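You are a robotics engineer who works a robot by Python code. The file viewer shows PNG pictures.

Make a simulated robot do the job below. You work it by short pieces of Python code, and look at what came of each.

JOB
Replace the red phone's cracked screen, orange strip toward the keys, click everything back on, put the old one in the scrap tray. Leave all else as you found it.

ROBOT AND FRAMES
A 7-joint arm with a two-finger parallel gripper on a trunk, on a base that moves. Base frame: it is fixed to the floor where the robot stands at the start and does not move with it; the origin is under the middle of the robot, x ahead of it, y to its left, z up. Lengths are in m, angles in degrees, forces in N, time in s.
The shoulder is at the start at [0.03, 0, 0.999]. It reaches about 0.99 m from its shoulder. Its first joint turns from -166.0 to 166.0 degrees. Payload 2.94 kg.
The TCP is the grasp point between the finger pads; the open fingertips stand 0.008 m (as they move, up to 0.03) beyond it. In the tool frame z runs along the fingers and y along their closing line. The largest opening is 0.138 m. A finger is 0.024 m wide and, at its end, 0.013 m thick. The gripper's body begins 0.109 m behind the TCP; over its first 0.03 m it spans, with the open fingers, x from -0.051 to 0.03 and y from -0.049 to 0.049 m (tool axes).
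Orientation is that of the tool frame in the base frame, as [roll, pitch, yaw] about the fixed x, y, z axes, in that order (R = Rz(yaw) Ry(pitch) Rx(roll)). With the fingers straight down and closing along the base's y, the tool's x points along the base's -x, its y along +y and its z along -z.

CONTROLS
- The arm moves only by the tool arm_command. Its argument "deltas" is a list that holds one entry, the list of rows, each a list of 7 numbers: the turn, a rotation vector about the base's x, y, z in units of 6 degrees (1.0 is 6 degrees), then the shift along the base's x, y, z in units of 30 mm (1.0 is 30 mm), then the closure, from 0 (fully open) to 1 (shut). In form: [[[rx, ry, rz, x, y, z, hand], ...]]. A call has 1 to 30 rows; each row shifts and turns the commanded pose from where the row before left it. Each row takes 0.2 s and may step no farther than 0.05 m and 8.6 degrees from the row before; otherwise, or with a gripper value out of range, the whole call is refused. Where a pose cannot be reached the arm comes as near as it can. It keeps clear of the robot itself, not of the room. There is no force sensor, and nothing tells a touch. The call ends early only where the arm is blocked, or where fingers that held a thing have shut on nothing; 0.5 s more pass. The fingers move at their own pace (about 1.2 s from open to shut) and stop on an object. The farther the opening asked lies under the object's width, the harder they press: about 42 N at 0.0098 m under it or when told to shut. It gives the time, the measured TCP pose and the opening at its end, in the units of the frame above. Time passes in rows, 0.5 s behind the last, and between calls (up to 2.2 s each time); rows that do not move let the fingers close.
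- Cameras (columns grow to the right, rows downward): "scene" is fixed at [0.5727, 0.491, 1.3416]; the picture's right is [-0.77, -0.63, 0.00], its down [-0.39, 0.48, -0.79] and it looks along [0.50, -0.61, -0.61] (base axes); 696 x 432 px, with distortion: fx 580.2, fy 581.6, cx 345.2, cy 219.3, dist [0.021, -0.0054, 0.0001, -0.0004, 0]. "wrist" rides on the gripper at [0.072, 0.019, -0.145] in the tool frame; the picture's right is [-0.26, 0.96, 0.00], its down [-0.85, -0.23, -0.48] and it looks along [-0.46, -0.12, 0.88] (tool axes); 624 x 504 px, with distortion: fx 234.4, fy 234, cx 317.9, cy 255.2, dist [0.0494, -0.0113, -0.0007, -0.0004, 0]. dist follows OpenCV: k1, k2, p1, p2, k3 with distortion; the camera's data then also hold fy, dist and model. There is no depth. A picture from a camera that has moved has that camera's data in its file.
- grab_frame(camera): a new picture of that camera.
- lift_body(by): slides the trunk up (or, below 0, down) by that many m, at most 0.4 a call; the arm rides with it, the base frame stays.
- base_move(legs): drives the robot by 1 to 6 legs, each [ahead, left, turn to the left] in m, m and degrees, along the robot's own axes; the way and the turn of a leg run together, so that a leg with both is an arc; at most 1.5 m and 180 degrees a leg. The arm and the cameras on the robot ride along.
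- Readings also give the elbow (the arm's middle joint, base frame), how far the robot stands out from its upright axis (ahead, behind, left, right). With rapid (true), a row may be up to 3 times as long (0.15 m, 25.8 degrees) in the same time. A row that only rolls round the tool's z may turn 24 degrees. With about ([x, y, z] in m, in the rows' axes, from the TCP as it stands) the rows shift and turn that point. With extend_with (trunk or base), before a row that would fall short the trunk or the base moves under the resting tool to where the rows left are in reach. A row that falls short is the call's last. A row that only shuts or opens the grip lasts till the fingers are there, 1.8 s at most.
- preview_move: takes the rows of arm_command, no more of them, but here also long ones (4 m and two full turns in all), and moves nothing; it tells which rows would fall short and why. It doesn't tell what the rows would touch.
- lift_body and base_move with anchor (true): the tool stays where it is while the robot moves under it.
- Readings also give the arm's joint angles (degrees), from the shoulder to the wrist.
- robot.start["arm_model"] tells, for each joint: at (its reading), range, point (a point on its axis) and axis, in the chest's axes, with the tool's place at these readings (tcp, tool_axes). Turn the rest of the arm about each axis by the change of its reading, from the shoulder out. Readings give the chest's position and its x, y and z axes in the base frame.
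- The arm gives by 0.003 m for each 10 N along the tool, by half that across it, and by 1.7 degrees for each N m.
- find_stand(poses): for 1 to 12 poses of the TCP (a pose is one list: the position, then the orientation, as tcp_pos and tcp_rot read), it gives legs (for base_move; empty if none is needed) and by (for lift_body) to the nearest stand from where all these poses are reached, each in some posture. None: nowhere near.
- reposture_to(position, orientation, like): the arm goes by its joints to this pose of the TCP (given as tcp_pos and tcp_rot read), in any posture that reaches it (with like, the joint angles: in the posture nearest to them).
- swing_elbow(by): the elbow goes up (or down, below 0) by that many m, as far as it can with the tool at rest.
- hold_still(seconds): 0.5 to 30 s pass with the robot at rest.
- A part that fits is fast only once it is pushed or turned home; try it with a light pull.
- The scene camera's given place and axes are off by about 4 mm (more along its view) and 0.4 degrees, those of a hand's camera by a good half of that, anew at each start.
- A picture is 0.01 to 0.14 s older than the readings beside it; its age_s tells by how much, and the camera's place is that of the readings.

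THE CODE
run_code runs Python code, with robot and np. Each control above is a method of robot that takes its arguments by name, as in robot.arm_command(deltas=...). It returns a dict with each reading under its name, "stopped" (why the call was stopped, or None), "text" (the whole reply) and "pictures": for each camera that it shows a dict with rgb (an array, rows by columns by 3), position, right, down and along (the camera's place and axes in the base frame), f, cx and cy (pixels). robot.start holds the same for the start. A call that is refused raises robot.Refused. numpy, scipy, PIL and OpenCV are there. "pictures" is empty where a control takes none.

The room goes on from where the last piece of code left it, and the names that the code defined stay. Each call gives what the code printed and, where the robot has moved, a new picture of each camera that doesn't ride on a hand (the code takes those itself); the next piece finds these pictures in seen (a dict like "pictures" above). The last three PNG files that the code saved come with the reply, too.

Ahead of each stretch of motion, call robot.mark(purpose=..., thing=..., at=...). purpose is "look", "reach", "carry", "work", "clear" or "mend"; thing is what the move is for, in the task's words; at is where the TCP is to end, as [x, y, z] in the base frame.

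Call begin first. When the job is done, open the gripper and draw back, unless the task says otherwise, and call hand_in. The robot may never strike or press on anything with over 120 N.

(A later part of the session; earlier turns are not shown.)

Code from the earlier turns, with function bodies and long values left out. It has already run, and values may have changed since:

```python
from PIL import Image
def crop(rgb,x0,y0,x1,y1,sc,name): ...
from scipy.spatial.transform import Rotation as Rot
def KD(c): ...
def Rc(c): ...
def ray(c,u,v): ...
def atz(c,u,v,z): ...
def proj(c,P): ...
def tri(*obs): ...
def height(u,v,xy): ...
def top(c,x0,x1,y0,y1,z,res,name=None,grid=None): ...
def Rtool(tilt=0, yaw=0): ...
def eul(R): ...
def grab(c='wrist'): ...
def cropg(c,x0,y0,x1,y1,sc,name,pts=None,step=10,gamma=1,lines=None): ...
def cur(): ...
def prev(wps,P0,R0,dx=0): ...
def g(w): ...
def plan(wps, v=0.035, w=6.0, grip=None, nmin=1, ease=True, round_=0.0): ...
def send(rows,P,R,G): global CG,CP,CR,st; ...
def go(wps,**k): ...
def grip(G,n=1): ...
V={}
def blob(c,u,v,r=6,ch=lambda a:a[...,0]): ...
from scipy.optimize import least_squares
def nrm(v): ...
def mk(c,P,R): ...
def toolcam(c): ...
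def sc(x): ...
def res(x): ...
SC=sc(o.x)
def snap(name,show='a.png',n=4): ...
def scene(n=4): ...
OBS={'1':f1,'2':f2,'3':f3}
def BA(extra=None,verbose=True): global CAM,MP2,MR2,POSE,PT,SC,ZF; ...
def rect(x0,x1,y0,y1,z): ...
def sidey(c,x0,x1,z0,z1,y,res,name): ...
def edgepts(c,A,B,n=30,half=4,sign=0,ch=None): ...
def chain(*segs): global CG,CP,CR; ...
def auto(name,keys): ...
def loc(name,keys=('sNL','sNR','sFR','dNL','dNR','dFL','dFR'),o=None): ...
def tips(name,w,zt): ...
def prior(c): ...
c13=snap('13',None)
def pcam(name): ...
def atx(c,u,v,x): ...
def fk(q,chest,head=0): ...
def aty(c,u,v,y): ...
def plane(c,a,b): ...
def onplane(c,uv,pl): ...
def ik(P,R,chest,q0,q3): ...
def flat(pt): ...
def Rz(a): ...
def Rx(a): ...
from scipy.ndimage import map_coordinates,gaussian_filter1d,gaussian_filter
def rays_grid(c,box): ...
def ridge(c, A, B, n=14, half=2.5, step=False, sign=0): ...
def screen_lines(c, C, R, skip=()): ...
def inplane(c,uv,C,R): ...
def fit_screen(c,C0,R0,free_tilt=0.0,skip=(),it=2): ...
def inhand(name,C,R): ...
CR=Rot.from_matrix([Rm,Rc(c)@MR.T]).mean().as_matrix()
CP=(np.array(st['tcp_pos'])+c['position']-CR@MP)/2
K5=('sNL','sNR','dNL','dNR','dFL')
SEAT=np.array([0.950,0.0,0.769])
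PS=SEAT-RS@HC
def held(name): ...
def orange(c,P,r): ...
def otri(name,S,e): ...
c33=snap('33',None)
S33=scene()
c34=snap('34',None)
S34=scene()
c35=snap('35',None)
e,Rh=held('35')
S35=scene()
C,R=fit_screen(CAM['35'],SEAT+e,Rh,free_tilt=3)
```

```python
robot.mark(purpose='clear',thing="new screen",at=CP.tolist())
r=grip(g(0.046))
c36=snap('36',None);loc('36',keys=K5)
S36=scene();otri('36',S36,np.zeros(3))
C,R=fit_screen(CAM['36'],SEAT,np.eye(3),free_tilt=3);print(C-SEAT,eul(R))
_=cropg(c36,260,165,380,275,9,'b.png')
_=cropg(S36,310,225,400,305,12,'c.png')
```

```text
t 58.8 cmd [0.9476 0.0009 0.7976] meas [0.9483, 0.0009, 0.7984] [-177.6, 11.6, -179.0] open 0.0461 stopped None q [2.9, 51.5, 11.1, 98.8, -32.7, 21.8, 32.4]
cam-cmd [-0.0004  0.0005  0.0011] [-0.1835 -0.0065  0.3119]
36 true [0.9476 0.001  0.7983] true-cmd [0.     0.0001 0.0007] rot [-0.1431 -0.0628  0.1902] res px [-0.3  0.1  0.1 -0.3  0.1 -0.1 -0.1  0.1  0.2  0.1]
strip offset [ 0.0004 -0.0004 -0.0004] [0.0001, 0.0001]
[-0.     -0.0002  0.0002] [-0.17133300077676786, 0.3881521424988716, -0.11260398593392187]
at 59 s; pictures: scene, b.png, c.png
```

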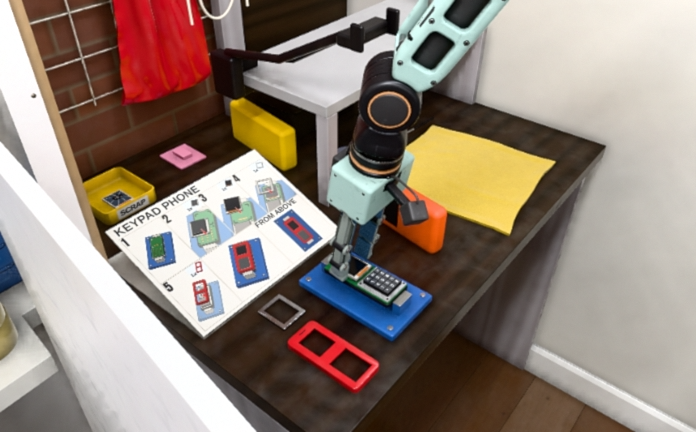

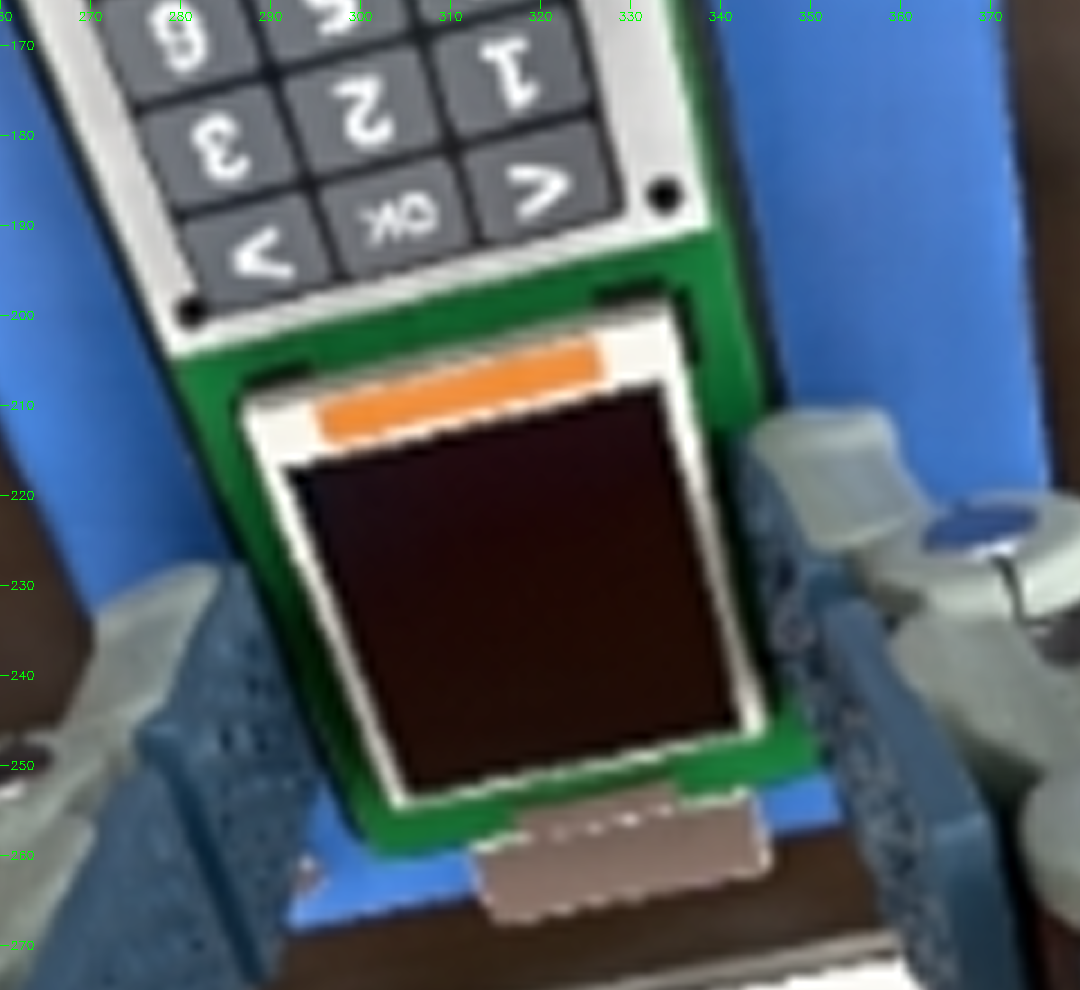

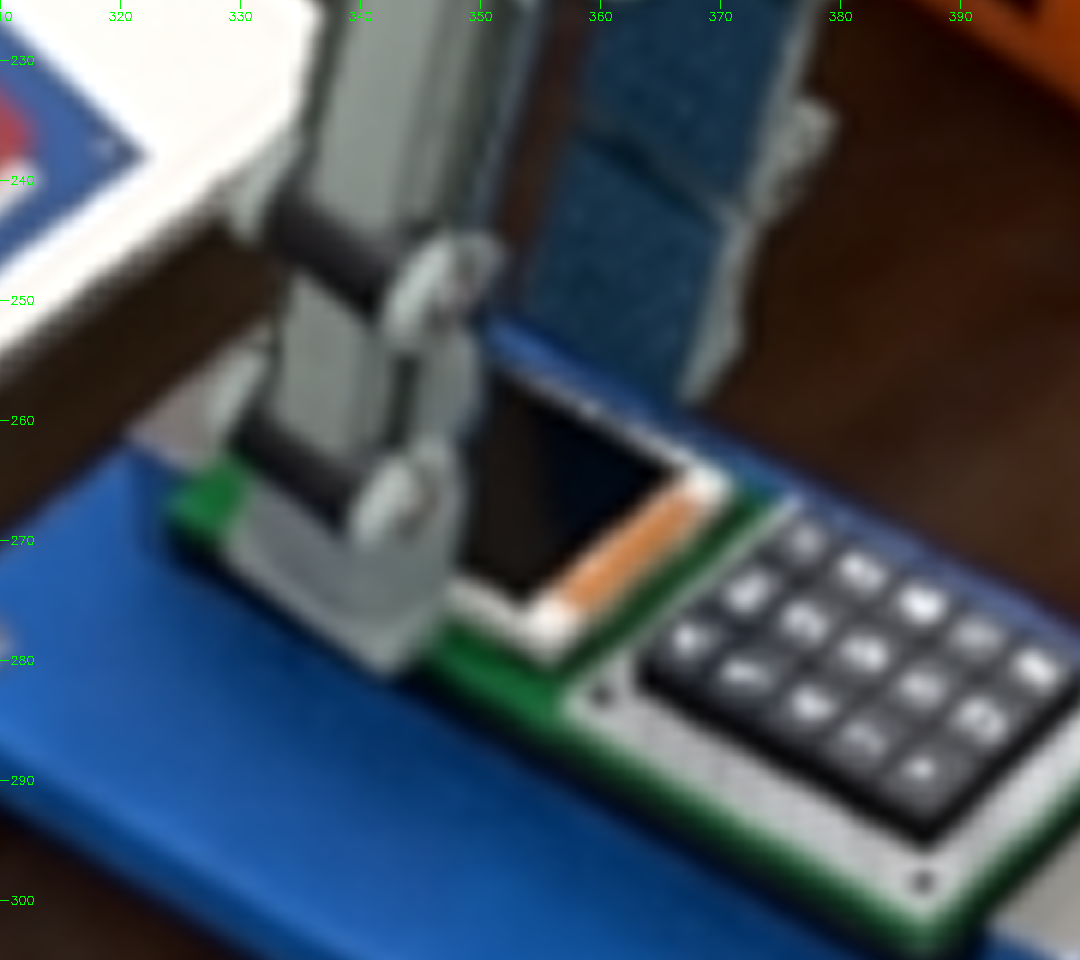

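```python
robot.mark(purpose='reach',thing="new screen",at=[0.95,0.0,0.7972])
RV=Rot.from_rotvec([0.12,0.03,-0.15],degrees=True).as_matrix()@Rtool()
r=go([([0.9485,0.0004,0.8],Rot.from_matrix([CR,RV]).mean().as_matrix()),([0.9500,-0.0001,0.7974],RV)],v=0.006,w=4.5,round_=0.002)
c37=snap('37',None);P,Rt=loc('37',keys=K5+('sFR',))
C,R=fit_screen(CAM['37'],SEAT,np.eye(3),free_tilt=3);print(C-SEAT,eul(R),eul(Rt))
S37=scene();otri('37',S37,np.zeros(3))
loc('15',keys=K5+('sFR',))
Image.fromarray(np.hstack([top(CAM[v],0.915,0.985,-0.028,0.028,0.769,0.00008,None,0.005) for v in ('15','37')])).save('a.png')
```

```text
t 59.8 cmd [ 0.95   -0.0001  0.7974] meas [0.9495, 0.0009, 0.7974] [179.7, 0.0, -179.9] open 0.0461 stopped None q [9.8, 58.0, 20.4, 85.3, -26.1, 41.5, 21.5]
cam-cmd [-0.0003  0.0003  0.0007] [0.0258 0.1083 0.3202]
37 true [0.9499 0.0004 0.7981] true-cmd [-0.0001  0.0005  0.0007] rot [ 0.0454 -0.1538  0.2438] res px [-0.1  0.3  0.1 -0.  -0.  -0.1 -0.2 -0.1  0.2 -0.1  0.1  0.2]
[-0.0001 -0.0002 -0.0001] [0.2801204754919597, 0.43549135911829256, -0.09820011578786464] [179.83460788583926, 0.12357453624883705, -179.90619748438178]
strip offset [ 0.0001 -0.0003 -0.0001] [0.0001, 0.0001]
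15 true [0.9507 0.0003 0.7959] true-cmd [ 0.0011  0.0006 -0.    ] rot [0.1346 0.0612 0.1423] res px [-0.1  0.   0.   0.   0.1 -0.1 -0.2 -0.   0.1  0.2  0.1 -0.1]
at 60 s; pictures: scene, a.png
```

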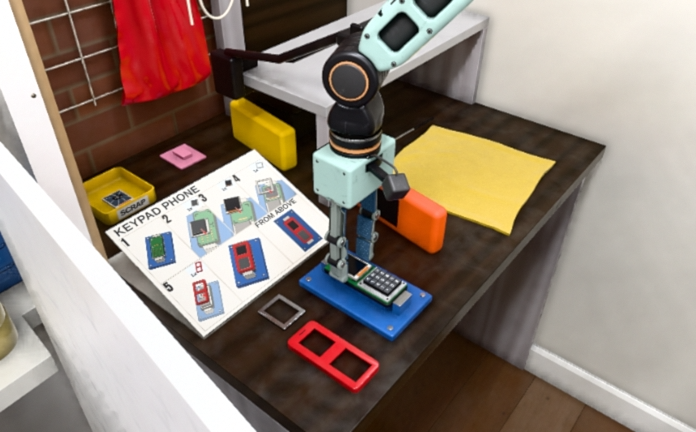

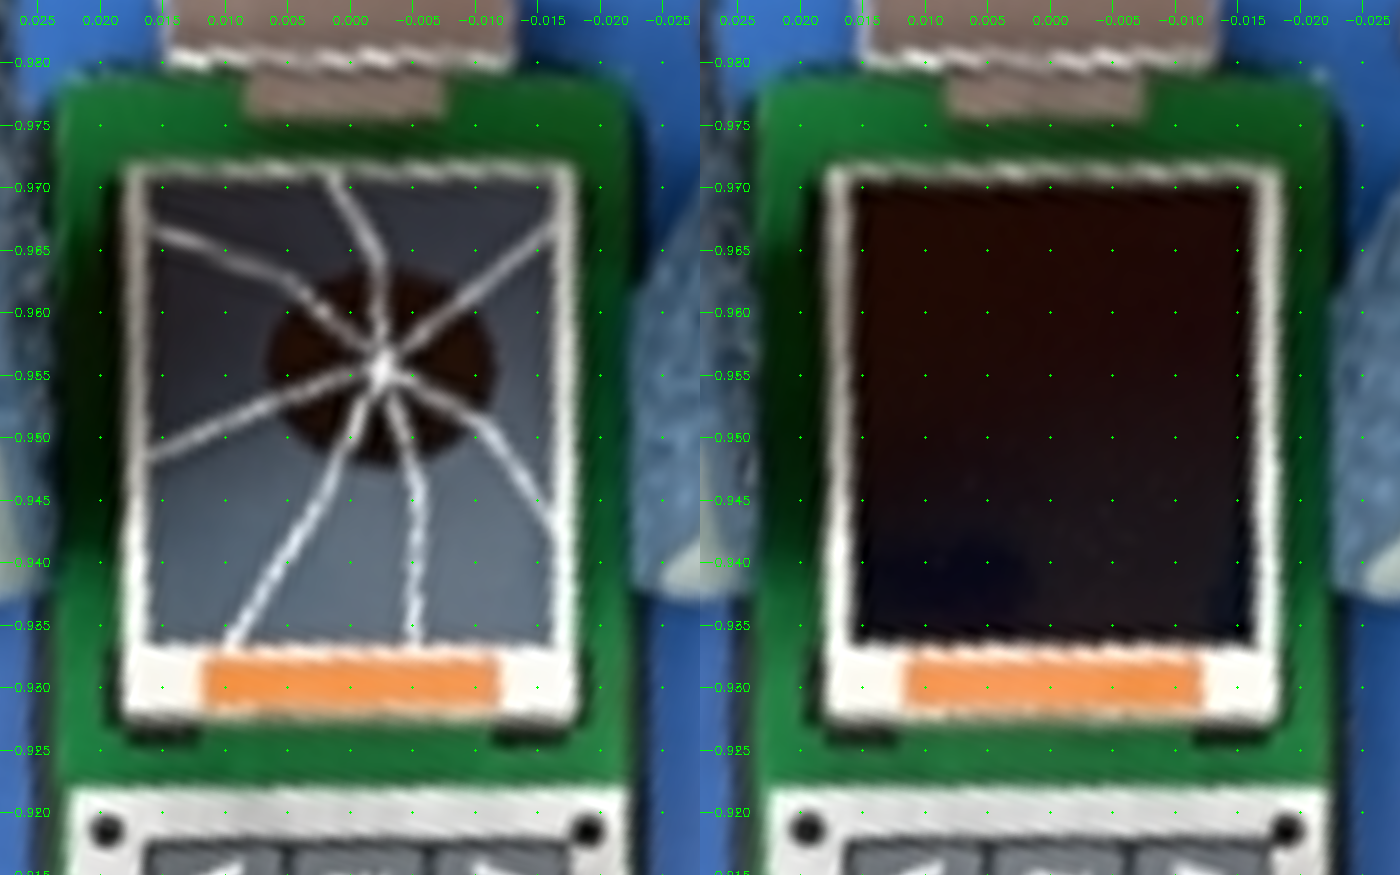

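```python
G=g(0.0305)
r=chain(([(CP+[0,-0.0004,-0.0010],None)],dict(v=0.004)),G,G)
def chk(n):
    snap(n,None);P,Rt=loc(n,keys=K5);C,R=fit_screen(CAM[n],SEAT,np.eye(3),free_tilt=3);print('   screen',C-SEAT,np.round(eul(R),2));otri(n,scene(),np.zeros(3));return P
P38=chk('38');Z0=CP.copy()
robot.mark(purpose='work',thing="new screen",at=(Z0+[0,0,-0.0005]).tolist())
r=go([(Z0+[0,0,-0.004],None)],v=0.0014,ease=False);P39=chk('39')
_=cropg(V['39'],260,170,380,280,9,'a.png')
r=go([(Z0+[0,0,0.0015],None)],v=0.002,ease=False);P40=chk('40')
_=cropg(V['40'],260,170,380,280,9,'b.png')
```

```text
t 60.7 cmd [ 0.95   -0.0005  0.7964] meas [0.9501, 0.0, 0.7962] [179.9, 0.0, 179.5] open 0.0359 stopped None q [9.8, 58.2, 20.2, 85.2, -26.0, 41.3, 21.9]
cam-cmd [0.0006 0.0003 0.0014] [ 0.1256 -0.023  -0.122 ]
38 true [0.9506 0.     0.7973] true-cmd [0.0006 0.0005 0.0009] rot [ 0.0242 -0.0456 -0.19  ] res px [-0.1  0.2  0.1 -0.1  0.1 -0.1 -0.2 -0.   0.1  0.1]
   screen [ 0.0001 -0.     -0.0003] [ 0.3  -0.09 -0.31]
strip offset [-0.0001  0.0001  0.0002] [0.0, 0.0]
t 61.4 cmd [ 0.95   -0.0005  0.7924] meas [0.9501, 0.0, 0.7961] [179.9, 0.0, 179.5] open 0.0359 stopped None q [9.7, 58.3, 20.1, 85.1, -26.0, 41.3, 21.9]
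cam-cmd [0.0006 0.0005 0.0053] [ 0.0784 -0.0351 -0.1156]
39 true [0.9506 0.0001 0.7971] true-cmd [0.0006 0.0006 0.0047] rot [ 0.0091 -0.0424 -0.1651] res px [-0.1  0.1  0.1 -0.   0.1 -0.1 -0.2 -0.   0.1  0.1]
   screen [ 0.0001 -0.     -0.0005] [ 0.24 -0.17 -0.32]
strip offset [-0.0001  0.0001  0.0003] [0.0, 0.0]
t 62.3 cmd [ 0.95   -0.0005  0.7979] meas [0.9504, -0.0005, 0.7972] [179.8, -0.1, 179.5] open 0.0359 stopped None q [9.8, 58.0, 20.2, 85.3, -25.8, 41.4, 21.8]
cam-cmd [ 0.001  -0.0004  0.0005] [ 0.1794 -0.0286 -0.1043]
40 true [ 0.9505 -0.      0.798 ] true-cmd [0.0005 0.0005 0.0001] rot [ 0.0837 -0.0168 -0.1625] res px [-0.2  0.1  0.1 -0.   0.  -0.1 -0.2 -0.1  0.2  0.2]
   screen [-0.     -0.      0.0004] [ 0.46 -0.17 -0.26]
strip offset [-0.0003  0.0001  0.0012] [0.0, 0.0]
at 62 s; pictures: scene, a.png, b.png
```

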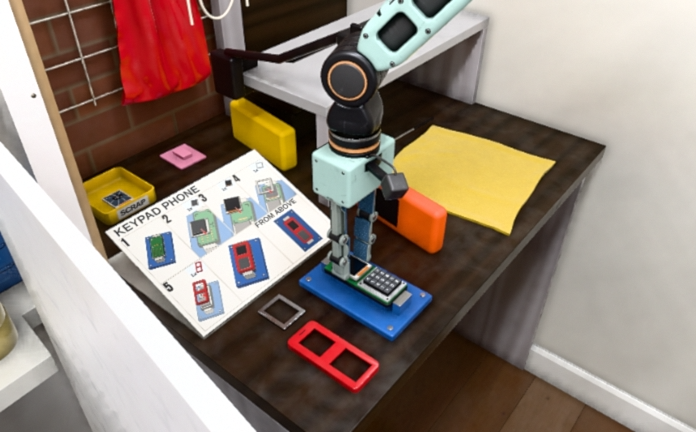

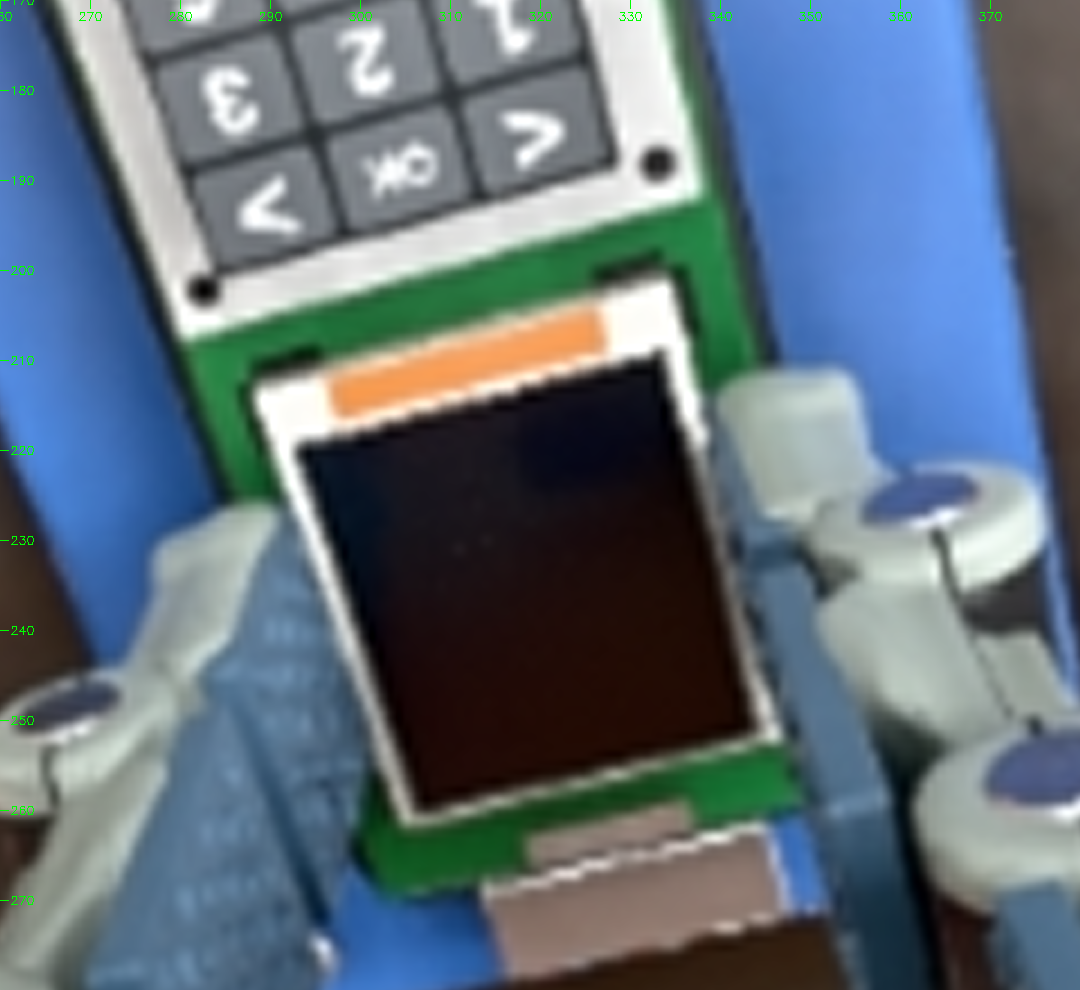

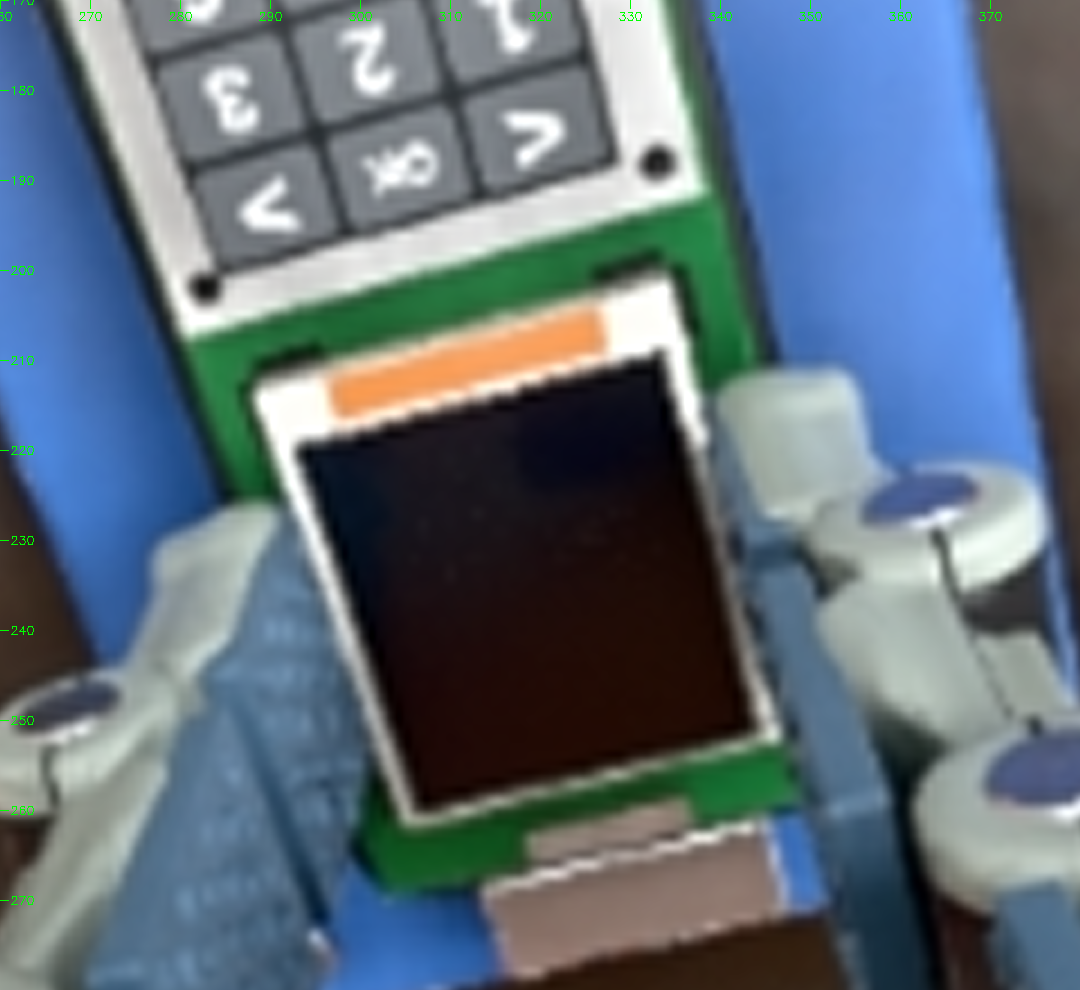

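```python
robot.mark(purpose='work',thing="new screen",at=(Z0+[0,0,0]).tolist())
r=chain(([(Z0+[0,0,0.006],None)],dict(v=0.003,ease=False)),([(Z0+[0,0,0.0025],Rz(0.15)@CR)],dict(v=0.002,ease=False)))
P41=chk('41')
```

```text
t 63.5 cmd [ 0.95   -0.0005  0.7989] meas [0.9519, -0.0006, 0.7987] [179.7, 0.0, -179.7] open 0.0359 stopped None q [9.8, 58.1, 20.3, 85.0, -25.9, 41.6, 21.2]
cam-cmd [ 0.0018 -0.0009 -0.0001] [0.122  0.0032 0.2678]
41 true [0.9513 0.0002 0.7996] true-cmd [0.0013 0.0007 0.0007] rot [ 0.1004 -0.0338  0.1902] res px [-0.1  0.1  0.1 -0.  -0.  -0.  -0.1 -0.1  0.4  0.1]
   screen [0.0005 0.0001 0.0021] [ 0.72 -1.32  0.3 ]
strip offset [0.0007 0.0001 0.0024] [0.0001, 0.0001]
at 64 s; pictures: scene
```

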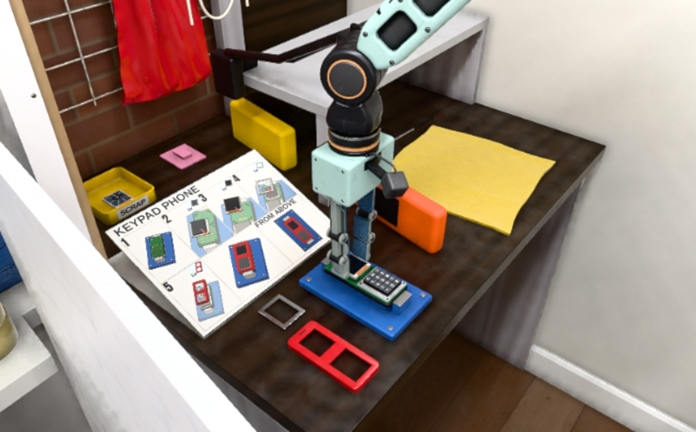

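```python
Z1=Z0+[-0.0007,-0.0001,0]
r=chain(([(Z1+[0,0,0.0018],Rz(-0.05)@CR)],dict(v=0.002,ease=False)),([(Z1,None)],dict(v=0.001,ease=False)))
P42=chk('42')
if P42[2]<0.7976:
    r=go([(Z1+[0,0,-0.007],None)],v=0.0018,ease=False);P43=chk('43')
    r=go([(Z1+[0,0,0.0009],None)],v=0.002,ease=False);P44=chk('44')
    r=go([(Z1+[0,0,0.0015],None)],v=0.002,ease=False);P45=chk('45')
    _=cropg(V['45'],260,170,380,280,9,'b.png')
```

```text
t 64.5 cmd [ 0.9493 -0.0006  0.7964] meas [0.9509, -0.0004, 0.7973] [179.7, 0.0, -179.8] open 0.0359 stopped None q [9.8, 58.1, 20.2, 85.2, -25.9, 41.3, 21.3]
cam-cmd [ 0.0015 -0.0009  0.0003] [ 0.1625 -0.0158  0.2492]
42 true [ 0.9505 -0.0001  0.7976] true-cmd [0.0012 0.0005 0.0012] rot [ 0.0976 -0.0299  0.174 ] res px [-0.1  0.1  0.  -0.   0.  -0.1 -0.1 -0.   0.2  0.1]
   screen [ 0.     -0.0002 -0.0001] [ 0.27 -0.25  0.13]
strip offset [-0.0003 -0.0002  0.0009] [0.0, 0.0]
at 65 s; pictures: scene
```

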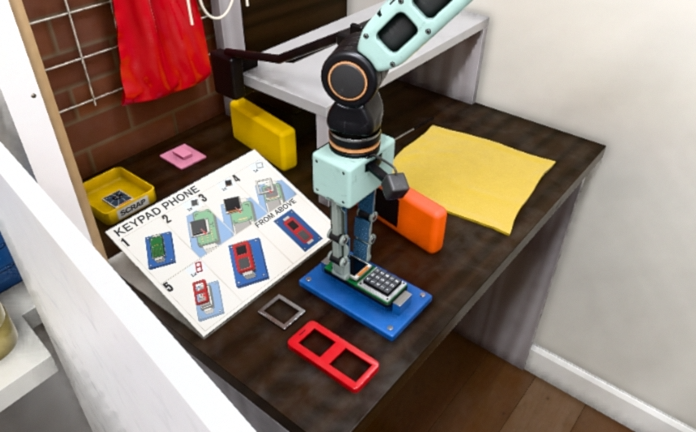

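```python
r=go([(Z1+[0,0,-0.002],None)],v=0.001,ease=False);P42=chk('42b')
if P42[2]<0.7975:
    r=go([(Z1+[0,0,-0.0065],None)],v=0.0018,ease=False);P43=chk('43')
    r=go([(Z1+[0,0,0.0009],None)],v=0.002,ease=False);P44=chk('44')
    _=cropg(V['44'],260,170,380,280,9,'b.png')
```

```text
t 65.2 cmd [ 0.9493 -0.0006  0.7944] meas [0.9509, -0.0004, 0.7972] [179.8, 0.0, -179.7] open 0.0359 stopped None q [9.7, 58.2, 20.1, 85.2, -26.0, 41.3, 21.4]
cam-cmd [ 0.0013 -0.0007  0.0021] [ 0.07   -0.0605  0.2573]
42b true [ 0.9505 -0.0002  0.797 ] true-cmd [0.0012 0.0004 0.0026] rot [ 0.0345 -0.049   0.1928] res px [-0.1  0.1  0.1 -0.1  0.  -0.  -0.1 -0.1  0.2  0.1]
   screen [ 0.     -0.0002 -0.0006] [ 0.35 -0.16  0.15]
strip offset [-0.0001 -0.0003 -0.    ] [0.0001, 0.0001]
t 66.0 cmd [ 0.9493 -0.0006  0.7899] meas [0.9509, -0.0004, 0.7972] [179.8, 0.1, -179.7] open 0.0359 stopped None q [9.7, 58.3, 20.1, 85.0, -25.9, 41.3, 21.3]
cam-cmd [ 0.002  -0.0001  0.0072] [ 0.0921 -0.0868  0.2888]
43 true [ 0.9505 -0.0002  0.7969] true-cmd [0.0012 0.0004 0.007 ] rot [ 0.0416 -0.0995  0.2239] res px [-0.1  0.1  0.1  0.   0.1 -0.1 -0.3 -0.1  0.2  0.1]
   screen [ 0.     -0.0002 -0.0007] [ 0.46 -0.24  0.22]
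strip offset [-0.0001 -0.0002 -0.    ] [0.0001, 0.0001]
t 67.1 cmd [ 0.9493 -0.0006  0.7973] meas [0.9505, -0.0008, 0.7971] [179.8, -0.1, -179.7] open 0.0359 stopped None q [9.8, 58.0, 20.1, 85.3, -25.8, 41.4, 21.2]
cam-cmd [ 0.0009  0.0001 -0.0004] [0.1418 0.0737 0.3556]
44 true [ 0.9506 -0.0002  0.7972] true-cmd [ 0.0013  0.0004 -0.0001] rot [0.0534 0.0306 0.2314] res px [-0.2  0.1  0.  -0.1  0.  -0.  -0.1 -0.1  0.2  0.1]
   screen [ 0.     -0.0003 -0.0004] [ 0.36 -0.12  0.23]
strip offset [-0.0003 -0.0002  0.0008] [0.0, 0.0]
at 67 s; pictures: scene, b.png
```

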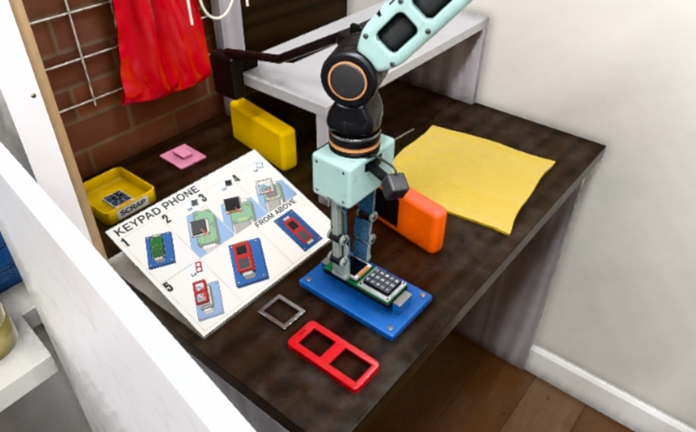

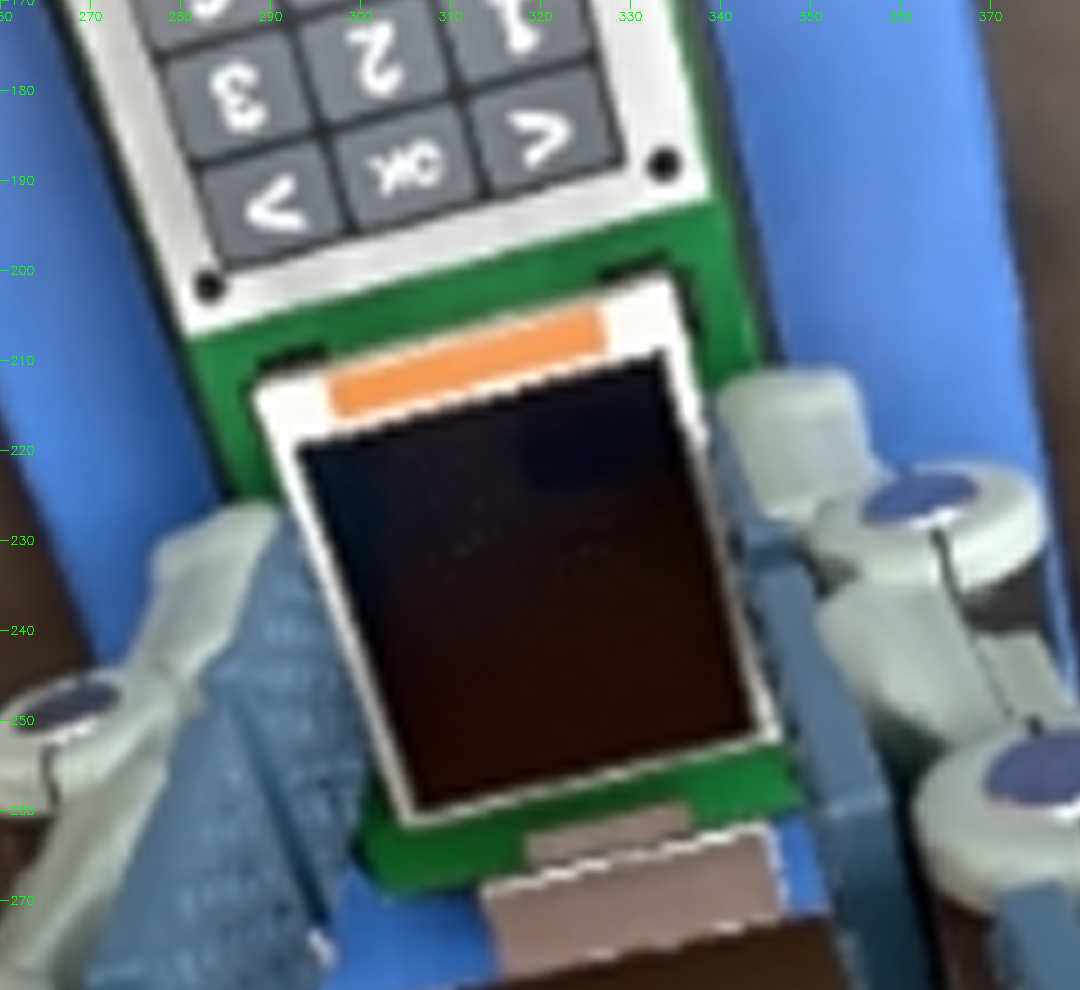

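```python
r=go([(Z1+[0,0,0.0016],None)],v=0.002,ease=False);P45=chk('45')
```

```text
t 67.4 cmd [ 0.9493 -0.0006  0.798 ] meas [0.9507, -0.0007, 0.7973] [179.7, 0.0, -179.7] open 0.0359 stopped None q [9.8, 58.0, 20.1, 85.2, -25.8, 41.4, 21.2]
cam-cmd [ 0.001   0.0001 -0.0009] [0.152  0.0449 0.348 ]
45 true [ 0.9504 -0.0002  0.7982] true-cmd [0.0011 0.0004 0.0002] rot [0.0827 0.0012 0.2343] res px [-0.1  0.1 -0.  -0.1 -0.  -0.1  0.   0.   0.2  0.1]
   screen [-0.0001 -0.0002  0.0006] [ 0.54 -0.18  0.26]
strip offset [-0.0004 -0.0002  0.0015] [0.0, 0.0]
at 67 s; pictures: scene
```

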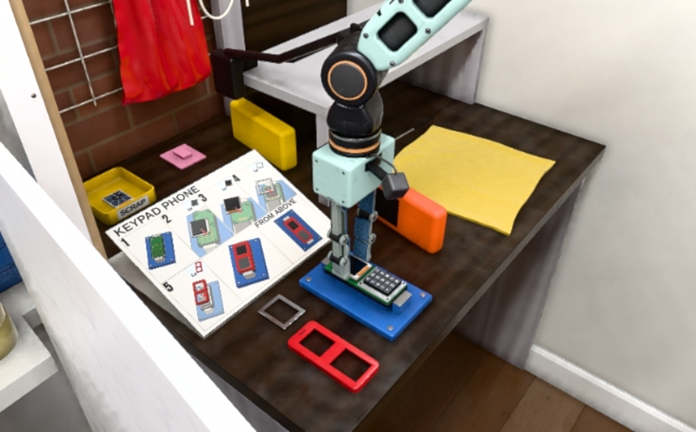

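```python
robot.mark(purpose='work',thing="new screen",at=Z1.tolist())
r=go([(Z1+[0,0,-0.003],None)],v=0.0015,ease=False);P46=chk('46')
if P46[2]<0.7974:
    robot.mark(purpose='clear',thing="new screen",at=(Z1+[0,0,0.01]).tolist())
    r=chain(([(Z1,None)],dict(v=0.003,ease=False)),g(0.054))
    P47=chk('47')
    robot.mark(purpose='reach',thing="screen's metal frame",at=[0.9905,0.105,0.762])
    r=chain(([(Z1+[0,0,0.03],None),([0.9905,0.105,0.822],None),([0.9905,0.105,0.775],None)],dict(v=0.028,round_=0.02)),([([0.9905,0.105,0.766],None)],dict(v=0.005,ease=False)))
    c48=snap('48',None);k=pcam('48')
    _=cropg(c48,0,60,370,310,3.6,'a.png',pts=proj(k,[PT[q] for q in ('sFR','dNL','dFR','dFL','sFL')]),step=20)
    _=cropg(c48,260,170,380,280,9,'b.png')
    S48=scene();_=cropg(S48,250,235,410,335,8,'c.png')
```

```text
t 68.4 cmd [ 0.9493 -0.0006  0.7934] meas [0.9509, 0.0002, 0.797] [179.8, 0.1, -179.8] open 0.0359 stopped None q [10.2, 58.4, 20.7, 85.2, -26.9, 41.3, 22.0]
cam-cmd [ 0.0009 -0.0009  0.0035] [ 0.1123 -0.0508  0.2519]
46 true [ 0.9505 -0.0002  0.797 ] true-cmd [0.0012 0.0004 0.0036] rot [ 0.0419 -0.0847  0.1857] res px [-0.2  0.1  0.   0.   0.1 -0.  -0.1 -0.1  0.2  0.1]
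   screen [ 0.0001 -0.0003 -0.0007] [ 0.34 -0.32  0.18]
strip offset [-0.0002 -0.0003  0.0003] [0.0, 0.0]
t 69.3 cmd [ 0.9493 -0.0006  0.7964] meas [0.9508, 0.0001, 0.7971] [179.8, 0.0, -179.8] open 0.0539 stopped None q [10.1, 58.3, 20.7, 85.3, -26.8, 41.3, 22.0]
cam-cmd [ 0.001  -0.0009  0.0005] [ 0.0703 -0.0061  0.237 ]
47 true [ 0.9504 -0.0004  0.797 ] true-cmd [0.0011 0.0002 0.0006] rot [ 0.0186 -0.0311  0.1669] res px [-0.1  0.1 -0.  -0.   0.1 -0.  -0.  -0.1  0.2  0.1]
   screen [-0.0002 -0.0003  0.    ] [0.6  0.36 0.33]
strip offset [-0.0002 -0.0003  0.0003] [0.0, 0.0]
t 71.7 cmd [0.9905 0.105  0.766 ] meas [0.9924, 0.1072, 0.7654] [179.8, 0.0, -179.8] open 0.0539 stopped None q [-1.9, 69.0, 21.0, 67.1, -26.3, 48.3, 28.0]
cam-cmd [0.0011 0.0024 0.0003] [0.1159 0.0691 0.2945]
at 72 s; pictures: scene, a.png, b.png, c.png
```

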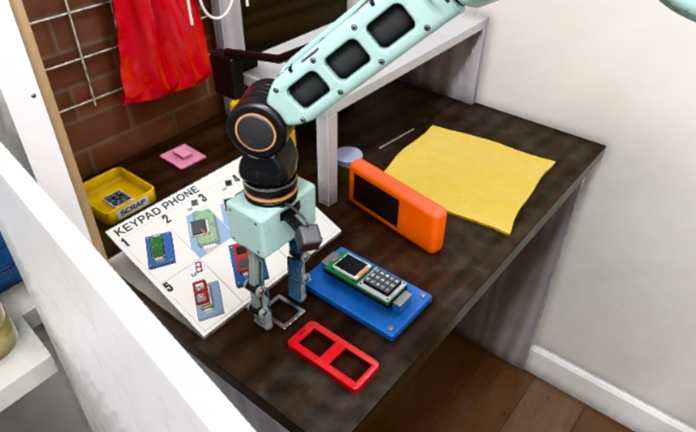

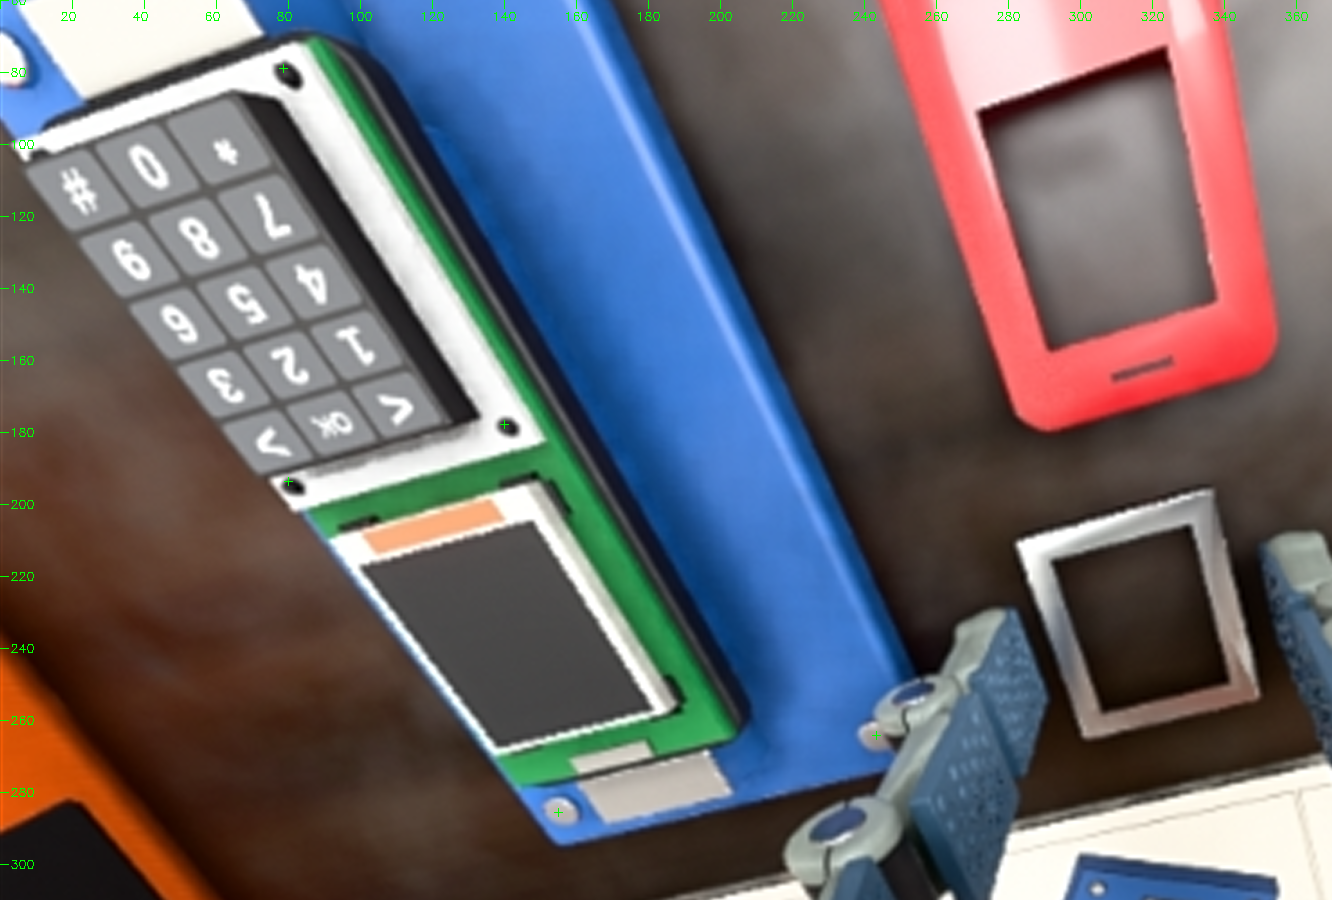

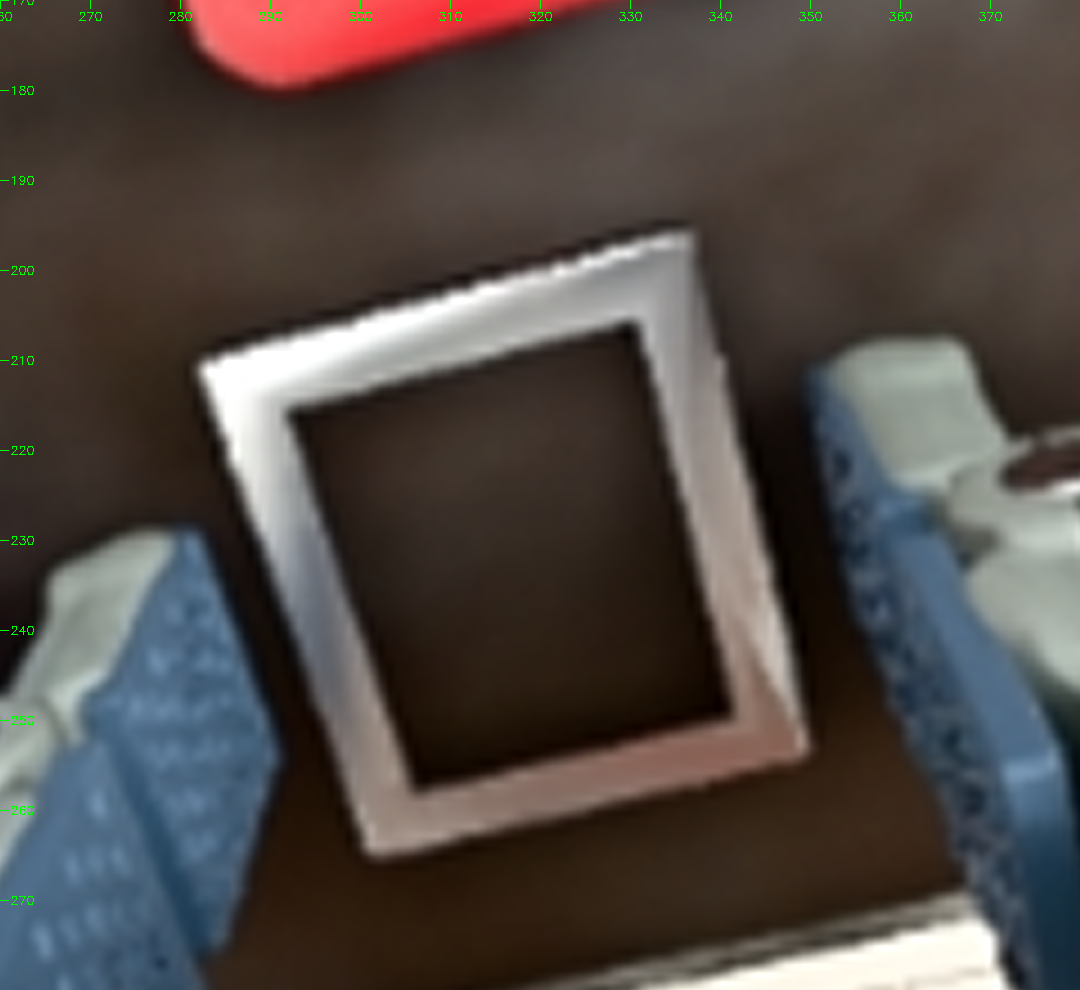

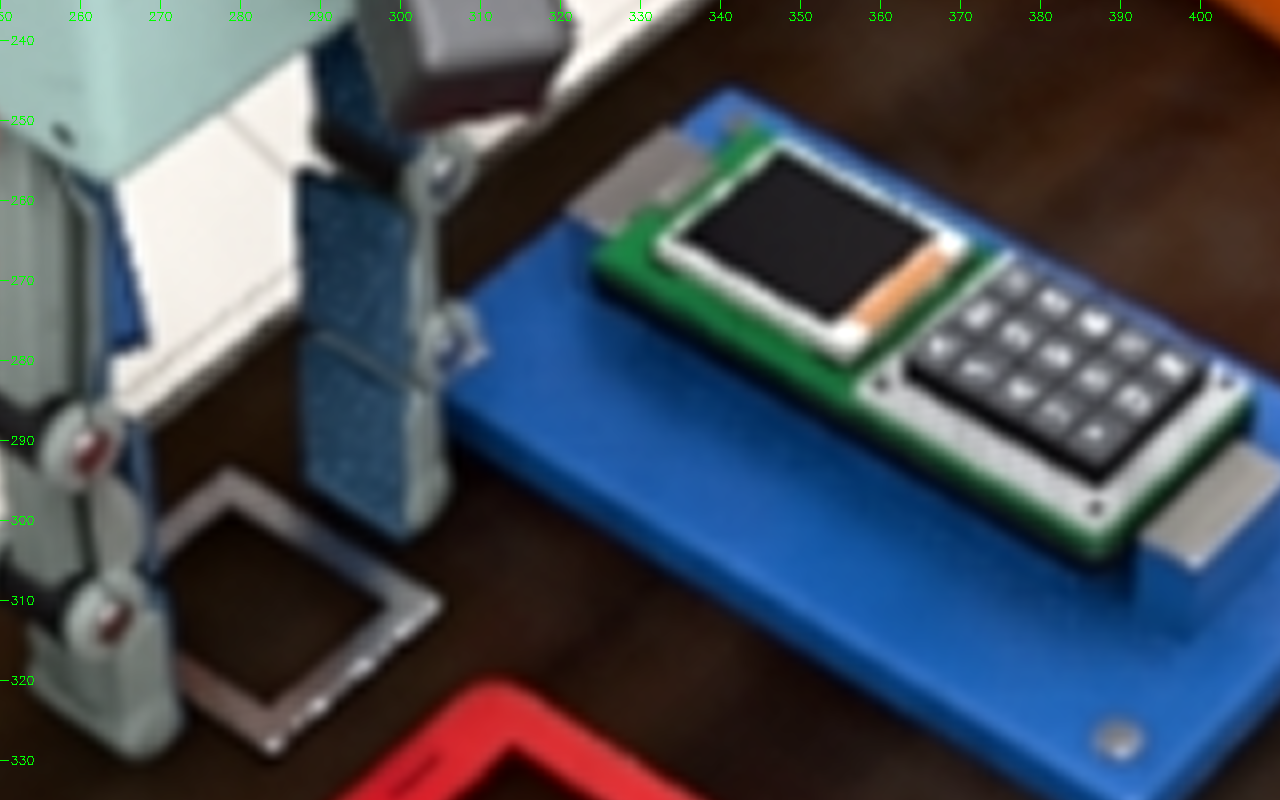

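```python
def step_pts(c,A,B,n=24,half=1.6,ch=None):
    im=np.asarray(c['rgb']).astype(float);im=im@[.3,.59,.11] if ch is None else ch(im)
    A=np.array(A);B=np.array(B);P=A+np.linspace(0,1,n)[:,None]*(B-A);uv=proj(c,P);t=nrm(uv[-1]-uv[0]);q=np.array([-t[1],t[0]])
    s=np.arange(-half-1,half+1.01,.02);out=[]
    for p in uv:
        pr=map_coordinates(im,[p[1]+s*q[1],p[0]+s*q[0]],order=3,prefilter=False);d=np.abs(gaussian_filter1d(pr,15,order=1));d[:50]=0;d[-50:]=0
        out.append(p+q*s[d.argmax()])
    return np.array(out)
def seg(C,R,ax,val,a,b): return (C+R@[val,a,0],C+R@[val,b,0]) if ax==0 else (C+R@[a,val,0],C+R@[b,val,0])
def measure(c,C,R,model,**k):
    return {q:round(float(np.median(inplane(c,step_pts(c,*seg(C,R,*m),**k),C,R)[:,m[0]])),5) for q,m in model.items()}
def fit(c,C0,R0,model,free_tilt=0,it=3,zsig=1,**k):
    C,R=C0.copy(),R0.copy()
    for i in range(it):
        L={q:step_pts(c,*seg(C,R,*m),half=2.5 if i==0 else 1.2,**k) for q,m in model.items()}
        D={q:np.array([ray(c,u,v)[1] for u,v in L[q]]) for q in L};o_=c['position']
        def un(x): return C0+x[:3],R0@Rot.from_rotvec(x[3:]).as_matrix()
        def res(x):
            C,R=un(x);n=R[:,2]
            return np.r_[np.concatenate([(((o_+D[q]*(((C-o_)@n)/(D[q]@n))[:,None]-C)@R)[:,model[q][0]]-model[q][1])/.0003 for q in L]),x[3:5]/np.radians(max(free_tilt,.01)),x[2]/zsig]
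        o=least_squares(res,np.zeros(6),x_scale=1e-3,loss='soft_l1');C,R=un(o.x)
    return C,R
FM={'oN':(0,-.026,-.018,.018),'oF':(0,.026,-.019,-.010),'oF2':(0,.026,.010,.019),'oL':(1,.022,-.024,-.017),'oR':(1,-.022,-.024,-.014),'iF':(0,.020,-.014,.014),'iL':(1,.016,-.014,.018),'iR':(1,-.016,-.014,.018),'iN':(0,-.02,-.01,.01)}
FSEAT=np.array([.95,0,.7701])
for v in ('8','9','10'):
    loc(v,keys=K5+('sFR',));print(measure(CAM[v],FSEAT,np.eye(3),FM));C,R=fit(CAM[v],FSEAT,np.eye(3),FM);print('  ',C,round(eul(R)[2],2),'inhand',inhand(v,C,R)[0])
def loc_side(name):
    c=V[name];k=pcam(name);o={}
    for q,r_ in (('sFR',7),('dNL',6),('dFL',5),('dFR',4)): o[q]=blob(c,*blob(c,*proj(k,PT[q])[0],r_),r_)
    return loc(name,o=o)
loc('12',o={q:OBS['12'][q] for q in ('sFR','dNL','dFL','dFR')});loc('13',o={q:blob(c13,*OBS['12'][q],r_) for q,r_ in (('sFR',7),('dNL',6),('dFL',5),('dFR',5))});loc_side('48');loc('11',keys=K5)
for v,C0 in (('11',[.95,0,.7835]),('12',[.991,.1053,.7355]),('13',[.991,.1053,.735]),('48',[.991,.1053,.735])):
    C,R=fit(CAM[v],np.array(C0),np.eye(3),FM);print(v,C,round(eul(R)[2],2),'inhand',inhand(v,C,R)[0]);print('   ',measure(CAM[v],C,R,FM))
C,R=fit(dict(SC,rgb=S47['rgb'] if 'S47' in globals() else S37['rgb']),np.array([.991,.1053,.735]),np.eye(3),{q:FM[q] for q in ('oN','oF','oF2','oL','oR','iF','iL','iR','iN')},zsig=1e-5);print('scene',C,eul(R))
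```

```text
8 true [0.9503 0.0007 0.8101] true-cmd [-0.0002  0.0002 -0.0019] rot [0.0609 0.1722 0.0729] res px [-0.   0.  -0.  -0.   0.  -0.  -0.1  0.1  0.3  0.2 -0.1 -0.9]
{'oN': -0.02603, 'oF': 0.02565, 'oF2': 0.02556, 'oL': 0.02109, 'oR': -0.02186, 'iF': 0.01996, 'iL': 0.01573, 'iR': -0.01608, 'iN': -0.0187}
   [ 0.9514 -0.0006  0.7668] 0.25 inhand [-0.0012 -0.0014  0.0433]
9 true [0.9508 0.0001 0.7969] true-cmd [0.0006 0.0001 0.0004] rot [0.0722 0.1667 0.1096] res px [-0.   0.1 -0.1 -0.   0.1 -0.  -0.3 -0.   0.3  0.1  0.1 -0.3]
{'oN': -0.02583, 'oF': 0.02584, 'oF2': 0.02584, 'oL': 0.02187, 'oR': -0.02186, 'iF': 0.0201, 'iL': 0.01577, 'iR': -0.01599, 'iN': -0.01878}
   [ 0.9512 -0.0004  0.7679] 0.08 inhand [-0.0004 -0.0006  0.029 ]
10 true [ 0.9495 -0.      0.7949] true-cmd [-0.0002  0.0001 -0.    ] rot [0.0503 0.1284 0.0811] res px [-0.1 -0.  -0.   0.1  0.1 -0.  -0.1 -0.1  0.2  0.1 -0.1 -0.4]
{'oN': -0.02592, 'oF': 0.02573, 'oF2': 0.02571, 'oL': 0.02165, 'oR': -0.02191, 'iF': 0.02001, 'iL': 0.01573, 'iR': -0.01596, 'iN': -0.01878}
   [ 0.9511 -0.0004  0.7678] 0.12 inhand [-0.0017 -0.0004  0.0271]
12 true [0.9909 0.1056 0.7615] true-cmd [0.0009 0.0006 0.0008] rot [0.0577 0.164  0.1038] res px [ 0.1  0.1  0.  -0.  -0.2  0.1  0.  -0.1]
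13 true [0.9909 0.1058 0.7609] true-cmd [0.0009 0.0008 0.0002] rot [0.0524 0.1265 0.1259] res px [-0.  -0.   0.1 -0.1 -0.3 -0.1  0.1  0.7]
48 true [0.9907 0.1066 0.7668] true-cmd [0.0002 0.0016 0.0008] rot [ 0.059  -0.0724  0.154 ] res px [ 0.1  0.2  0.1  0.  -0.1  0.1 -0.  -0.5]
11 true [0.9499 0.0004 0.8097] true-cmd [ 0.0002  0.0005 -0.0008] rot [0.049  0.1507 0.0652] res px [-0.1  0.1  0.1 -0.   0.  -0.1 -0.1 -0.   0.2 -0. ]
11 [0.9512 0.0003 0.7823] -0.25 inhand [-0.0013 -0.0001  0.0275]
    {'oN': -0.02596, 'oF': 0.02593, 'oF2': 0.02574, 'oL': 0.02216, 'oR': -0.02214, 'iF': 0.02002, 'iL': 0.01587, 'iR': -0.01556, 'iN': -0.01996}
12 [0.9922 0.1053 0.7339] 0.18 inhand [-0.0014 -0.0003  0.0276]
    {'oN': -0.0261, 'oF': 0.026, 'oF2': 0.02597, 'oL': 0.02202, 'oR': -0.02195, 'iF': 0.01999, 'iL': 0.01596, 'iR': -0.01604, 'iN': -0.01991}
13 [0.9922 0.1056 0.732 ] 0.25 inhand [-0.0014 -0.0003  0.0289]
    {'oN': -0.02611, 'oF': 0.026, 'oF2': 0.02598, 'oL': 0.02206, 'oR': -0.02198, 'iF': 0.02004, 'iL': 0.01595, 'iR': -0.01602, 'iN': -0.01991}
48 [0.9923 0.1053 0.7317] 0.26 inhand [-0.0015 -0.0015  0.0351]
    {'oN': -0.02614, 'oF': 0.02598, 'oF2': 0.02608, 'oL': 0.02193, 'oR': -0.02189, 'iF': 0.02007, 'iL': 0.01599, 'iR': -0.01598, 'iN': -0.01997}
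scene [0.9907 0.107  0.735 ] [-0.0001302821211641964, -0.0007017918879382386, 0.5391425955089629]
at 72 s; pictures: none, as the robot has not moved
```

```python
FM={'oN':(0,-.0259,-.018,.018),'oF':(0,.0258,-.019,-.010),'oF2':(0,.0258,.010,.019),'oL':(1,.0218,-.024,-.017),'oR':(1,-.02185,-.024,-.014),'iF':(0,.020,-.014,.014),'iL':(1,.0158,-.014,.018),'iR':(1,-.01595,-.014,.018)}
robot.mark(purpose='reach',thing="screen's metal frame",at=[0.9916,0.104,0.7604])
r=go([([0.9916,0.1041,0.7604],Rz(0.2)@CR)],v=0.003,ease=False)
snap('49',None);P,Rt=loc_side('49');C,R=fit(CAM['49'],np.array([.9918,.1055,.733]),np.eye(3),FM);h=inhand('49',C,R)[0];print(C,eul(R),h,eul(Rt))
if abs(h[1])<0.001 and P[2]<0.7619:
    r=grip(g(0.037),3)
    c50=snap('50',None);P,Rt=loc_side('50');C,R=fit(CAM['50'],C,np.eye(3),FM);h=inhand('50',C,R)[0];print(C,eul(R),h,eul(Rt))
    _=cropg(c50,260,170,380,280,9,'b.png')
```

```text
t 72.3 cmd [0.9916 0.1041 0.7604] meas [0.9914, 0.1053, 0.7594] [179.8, 0.0, -179.8] open 0.0539 stopped None q [-1.8, 69.7, 20.8, 66.7, -26.4, 48.0, 27.8]
cam-cmd [ 0.0012  0.0002 -0.0002] [ 0.1338  0.1136 -0.0049]
49 true [0.9913 0.1049 0.7619] true-cmd [-0.0003  0.0008  0.0015] rot [ 0.0579 -0.042  -0.015 ] res px [-0.2  0.1  0.  -0.1 -0.2  0.   3.5  0. ]
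[0.9916 0.1057 0.7332] [-0.0001284670777406783, -0.00011192860472535851, 0.2351886059087044] [-0.0003  0.0007  0.0286] [179.82227517765932, 0.012028010469511278, -179.86496722225718]
t 73.5 cmd [0.9916 0.1041 0.7604] meas [0.9911, 0.1052, 0.7613] [179.8, 0.0, -179.8] open 0.0433 stopped None q [-1.9, 69.7, 20.8, 66.6, -26.4, 48.1, 27.8]
cam-cmd [ 0.0005  0.0006 -0.0007] [ 0.1641 -0.0405  0.0147]
50 true [0.9914 0.1052 0.7609] true-cmd [-0.0002  0.0011  0.0005] rot [ 0.0731 -0.1113 -0.0161] res px [ 0.1  0.2  0.1  0.  -0.1  0.1 -0.1 -0.7]
[0.9908 0.1052 0.7337] [0.0005100465792377671, -0.00015607688737113867, 0.22581793235976405] [ 0.0007 -0.0001  0.0273] [179.80717401247998, 0.08127449427264437, -179.8660562418771]
at 74 s; pictures: scene, b.png
```

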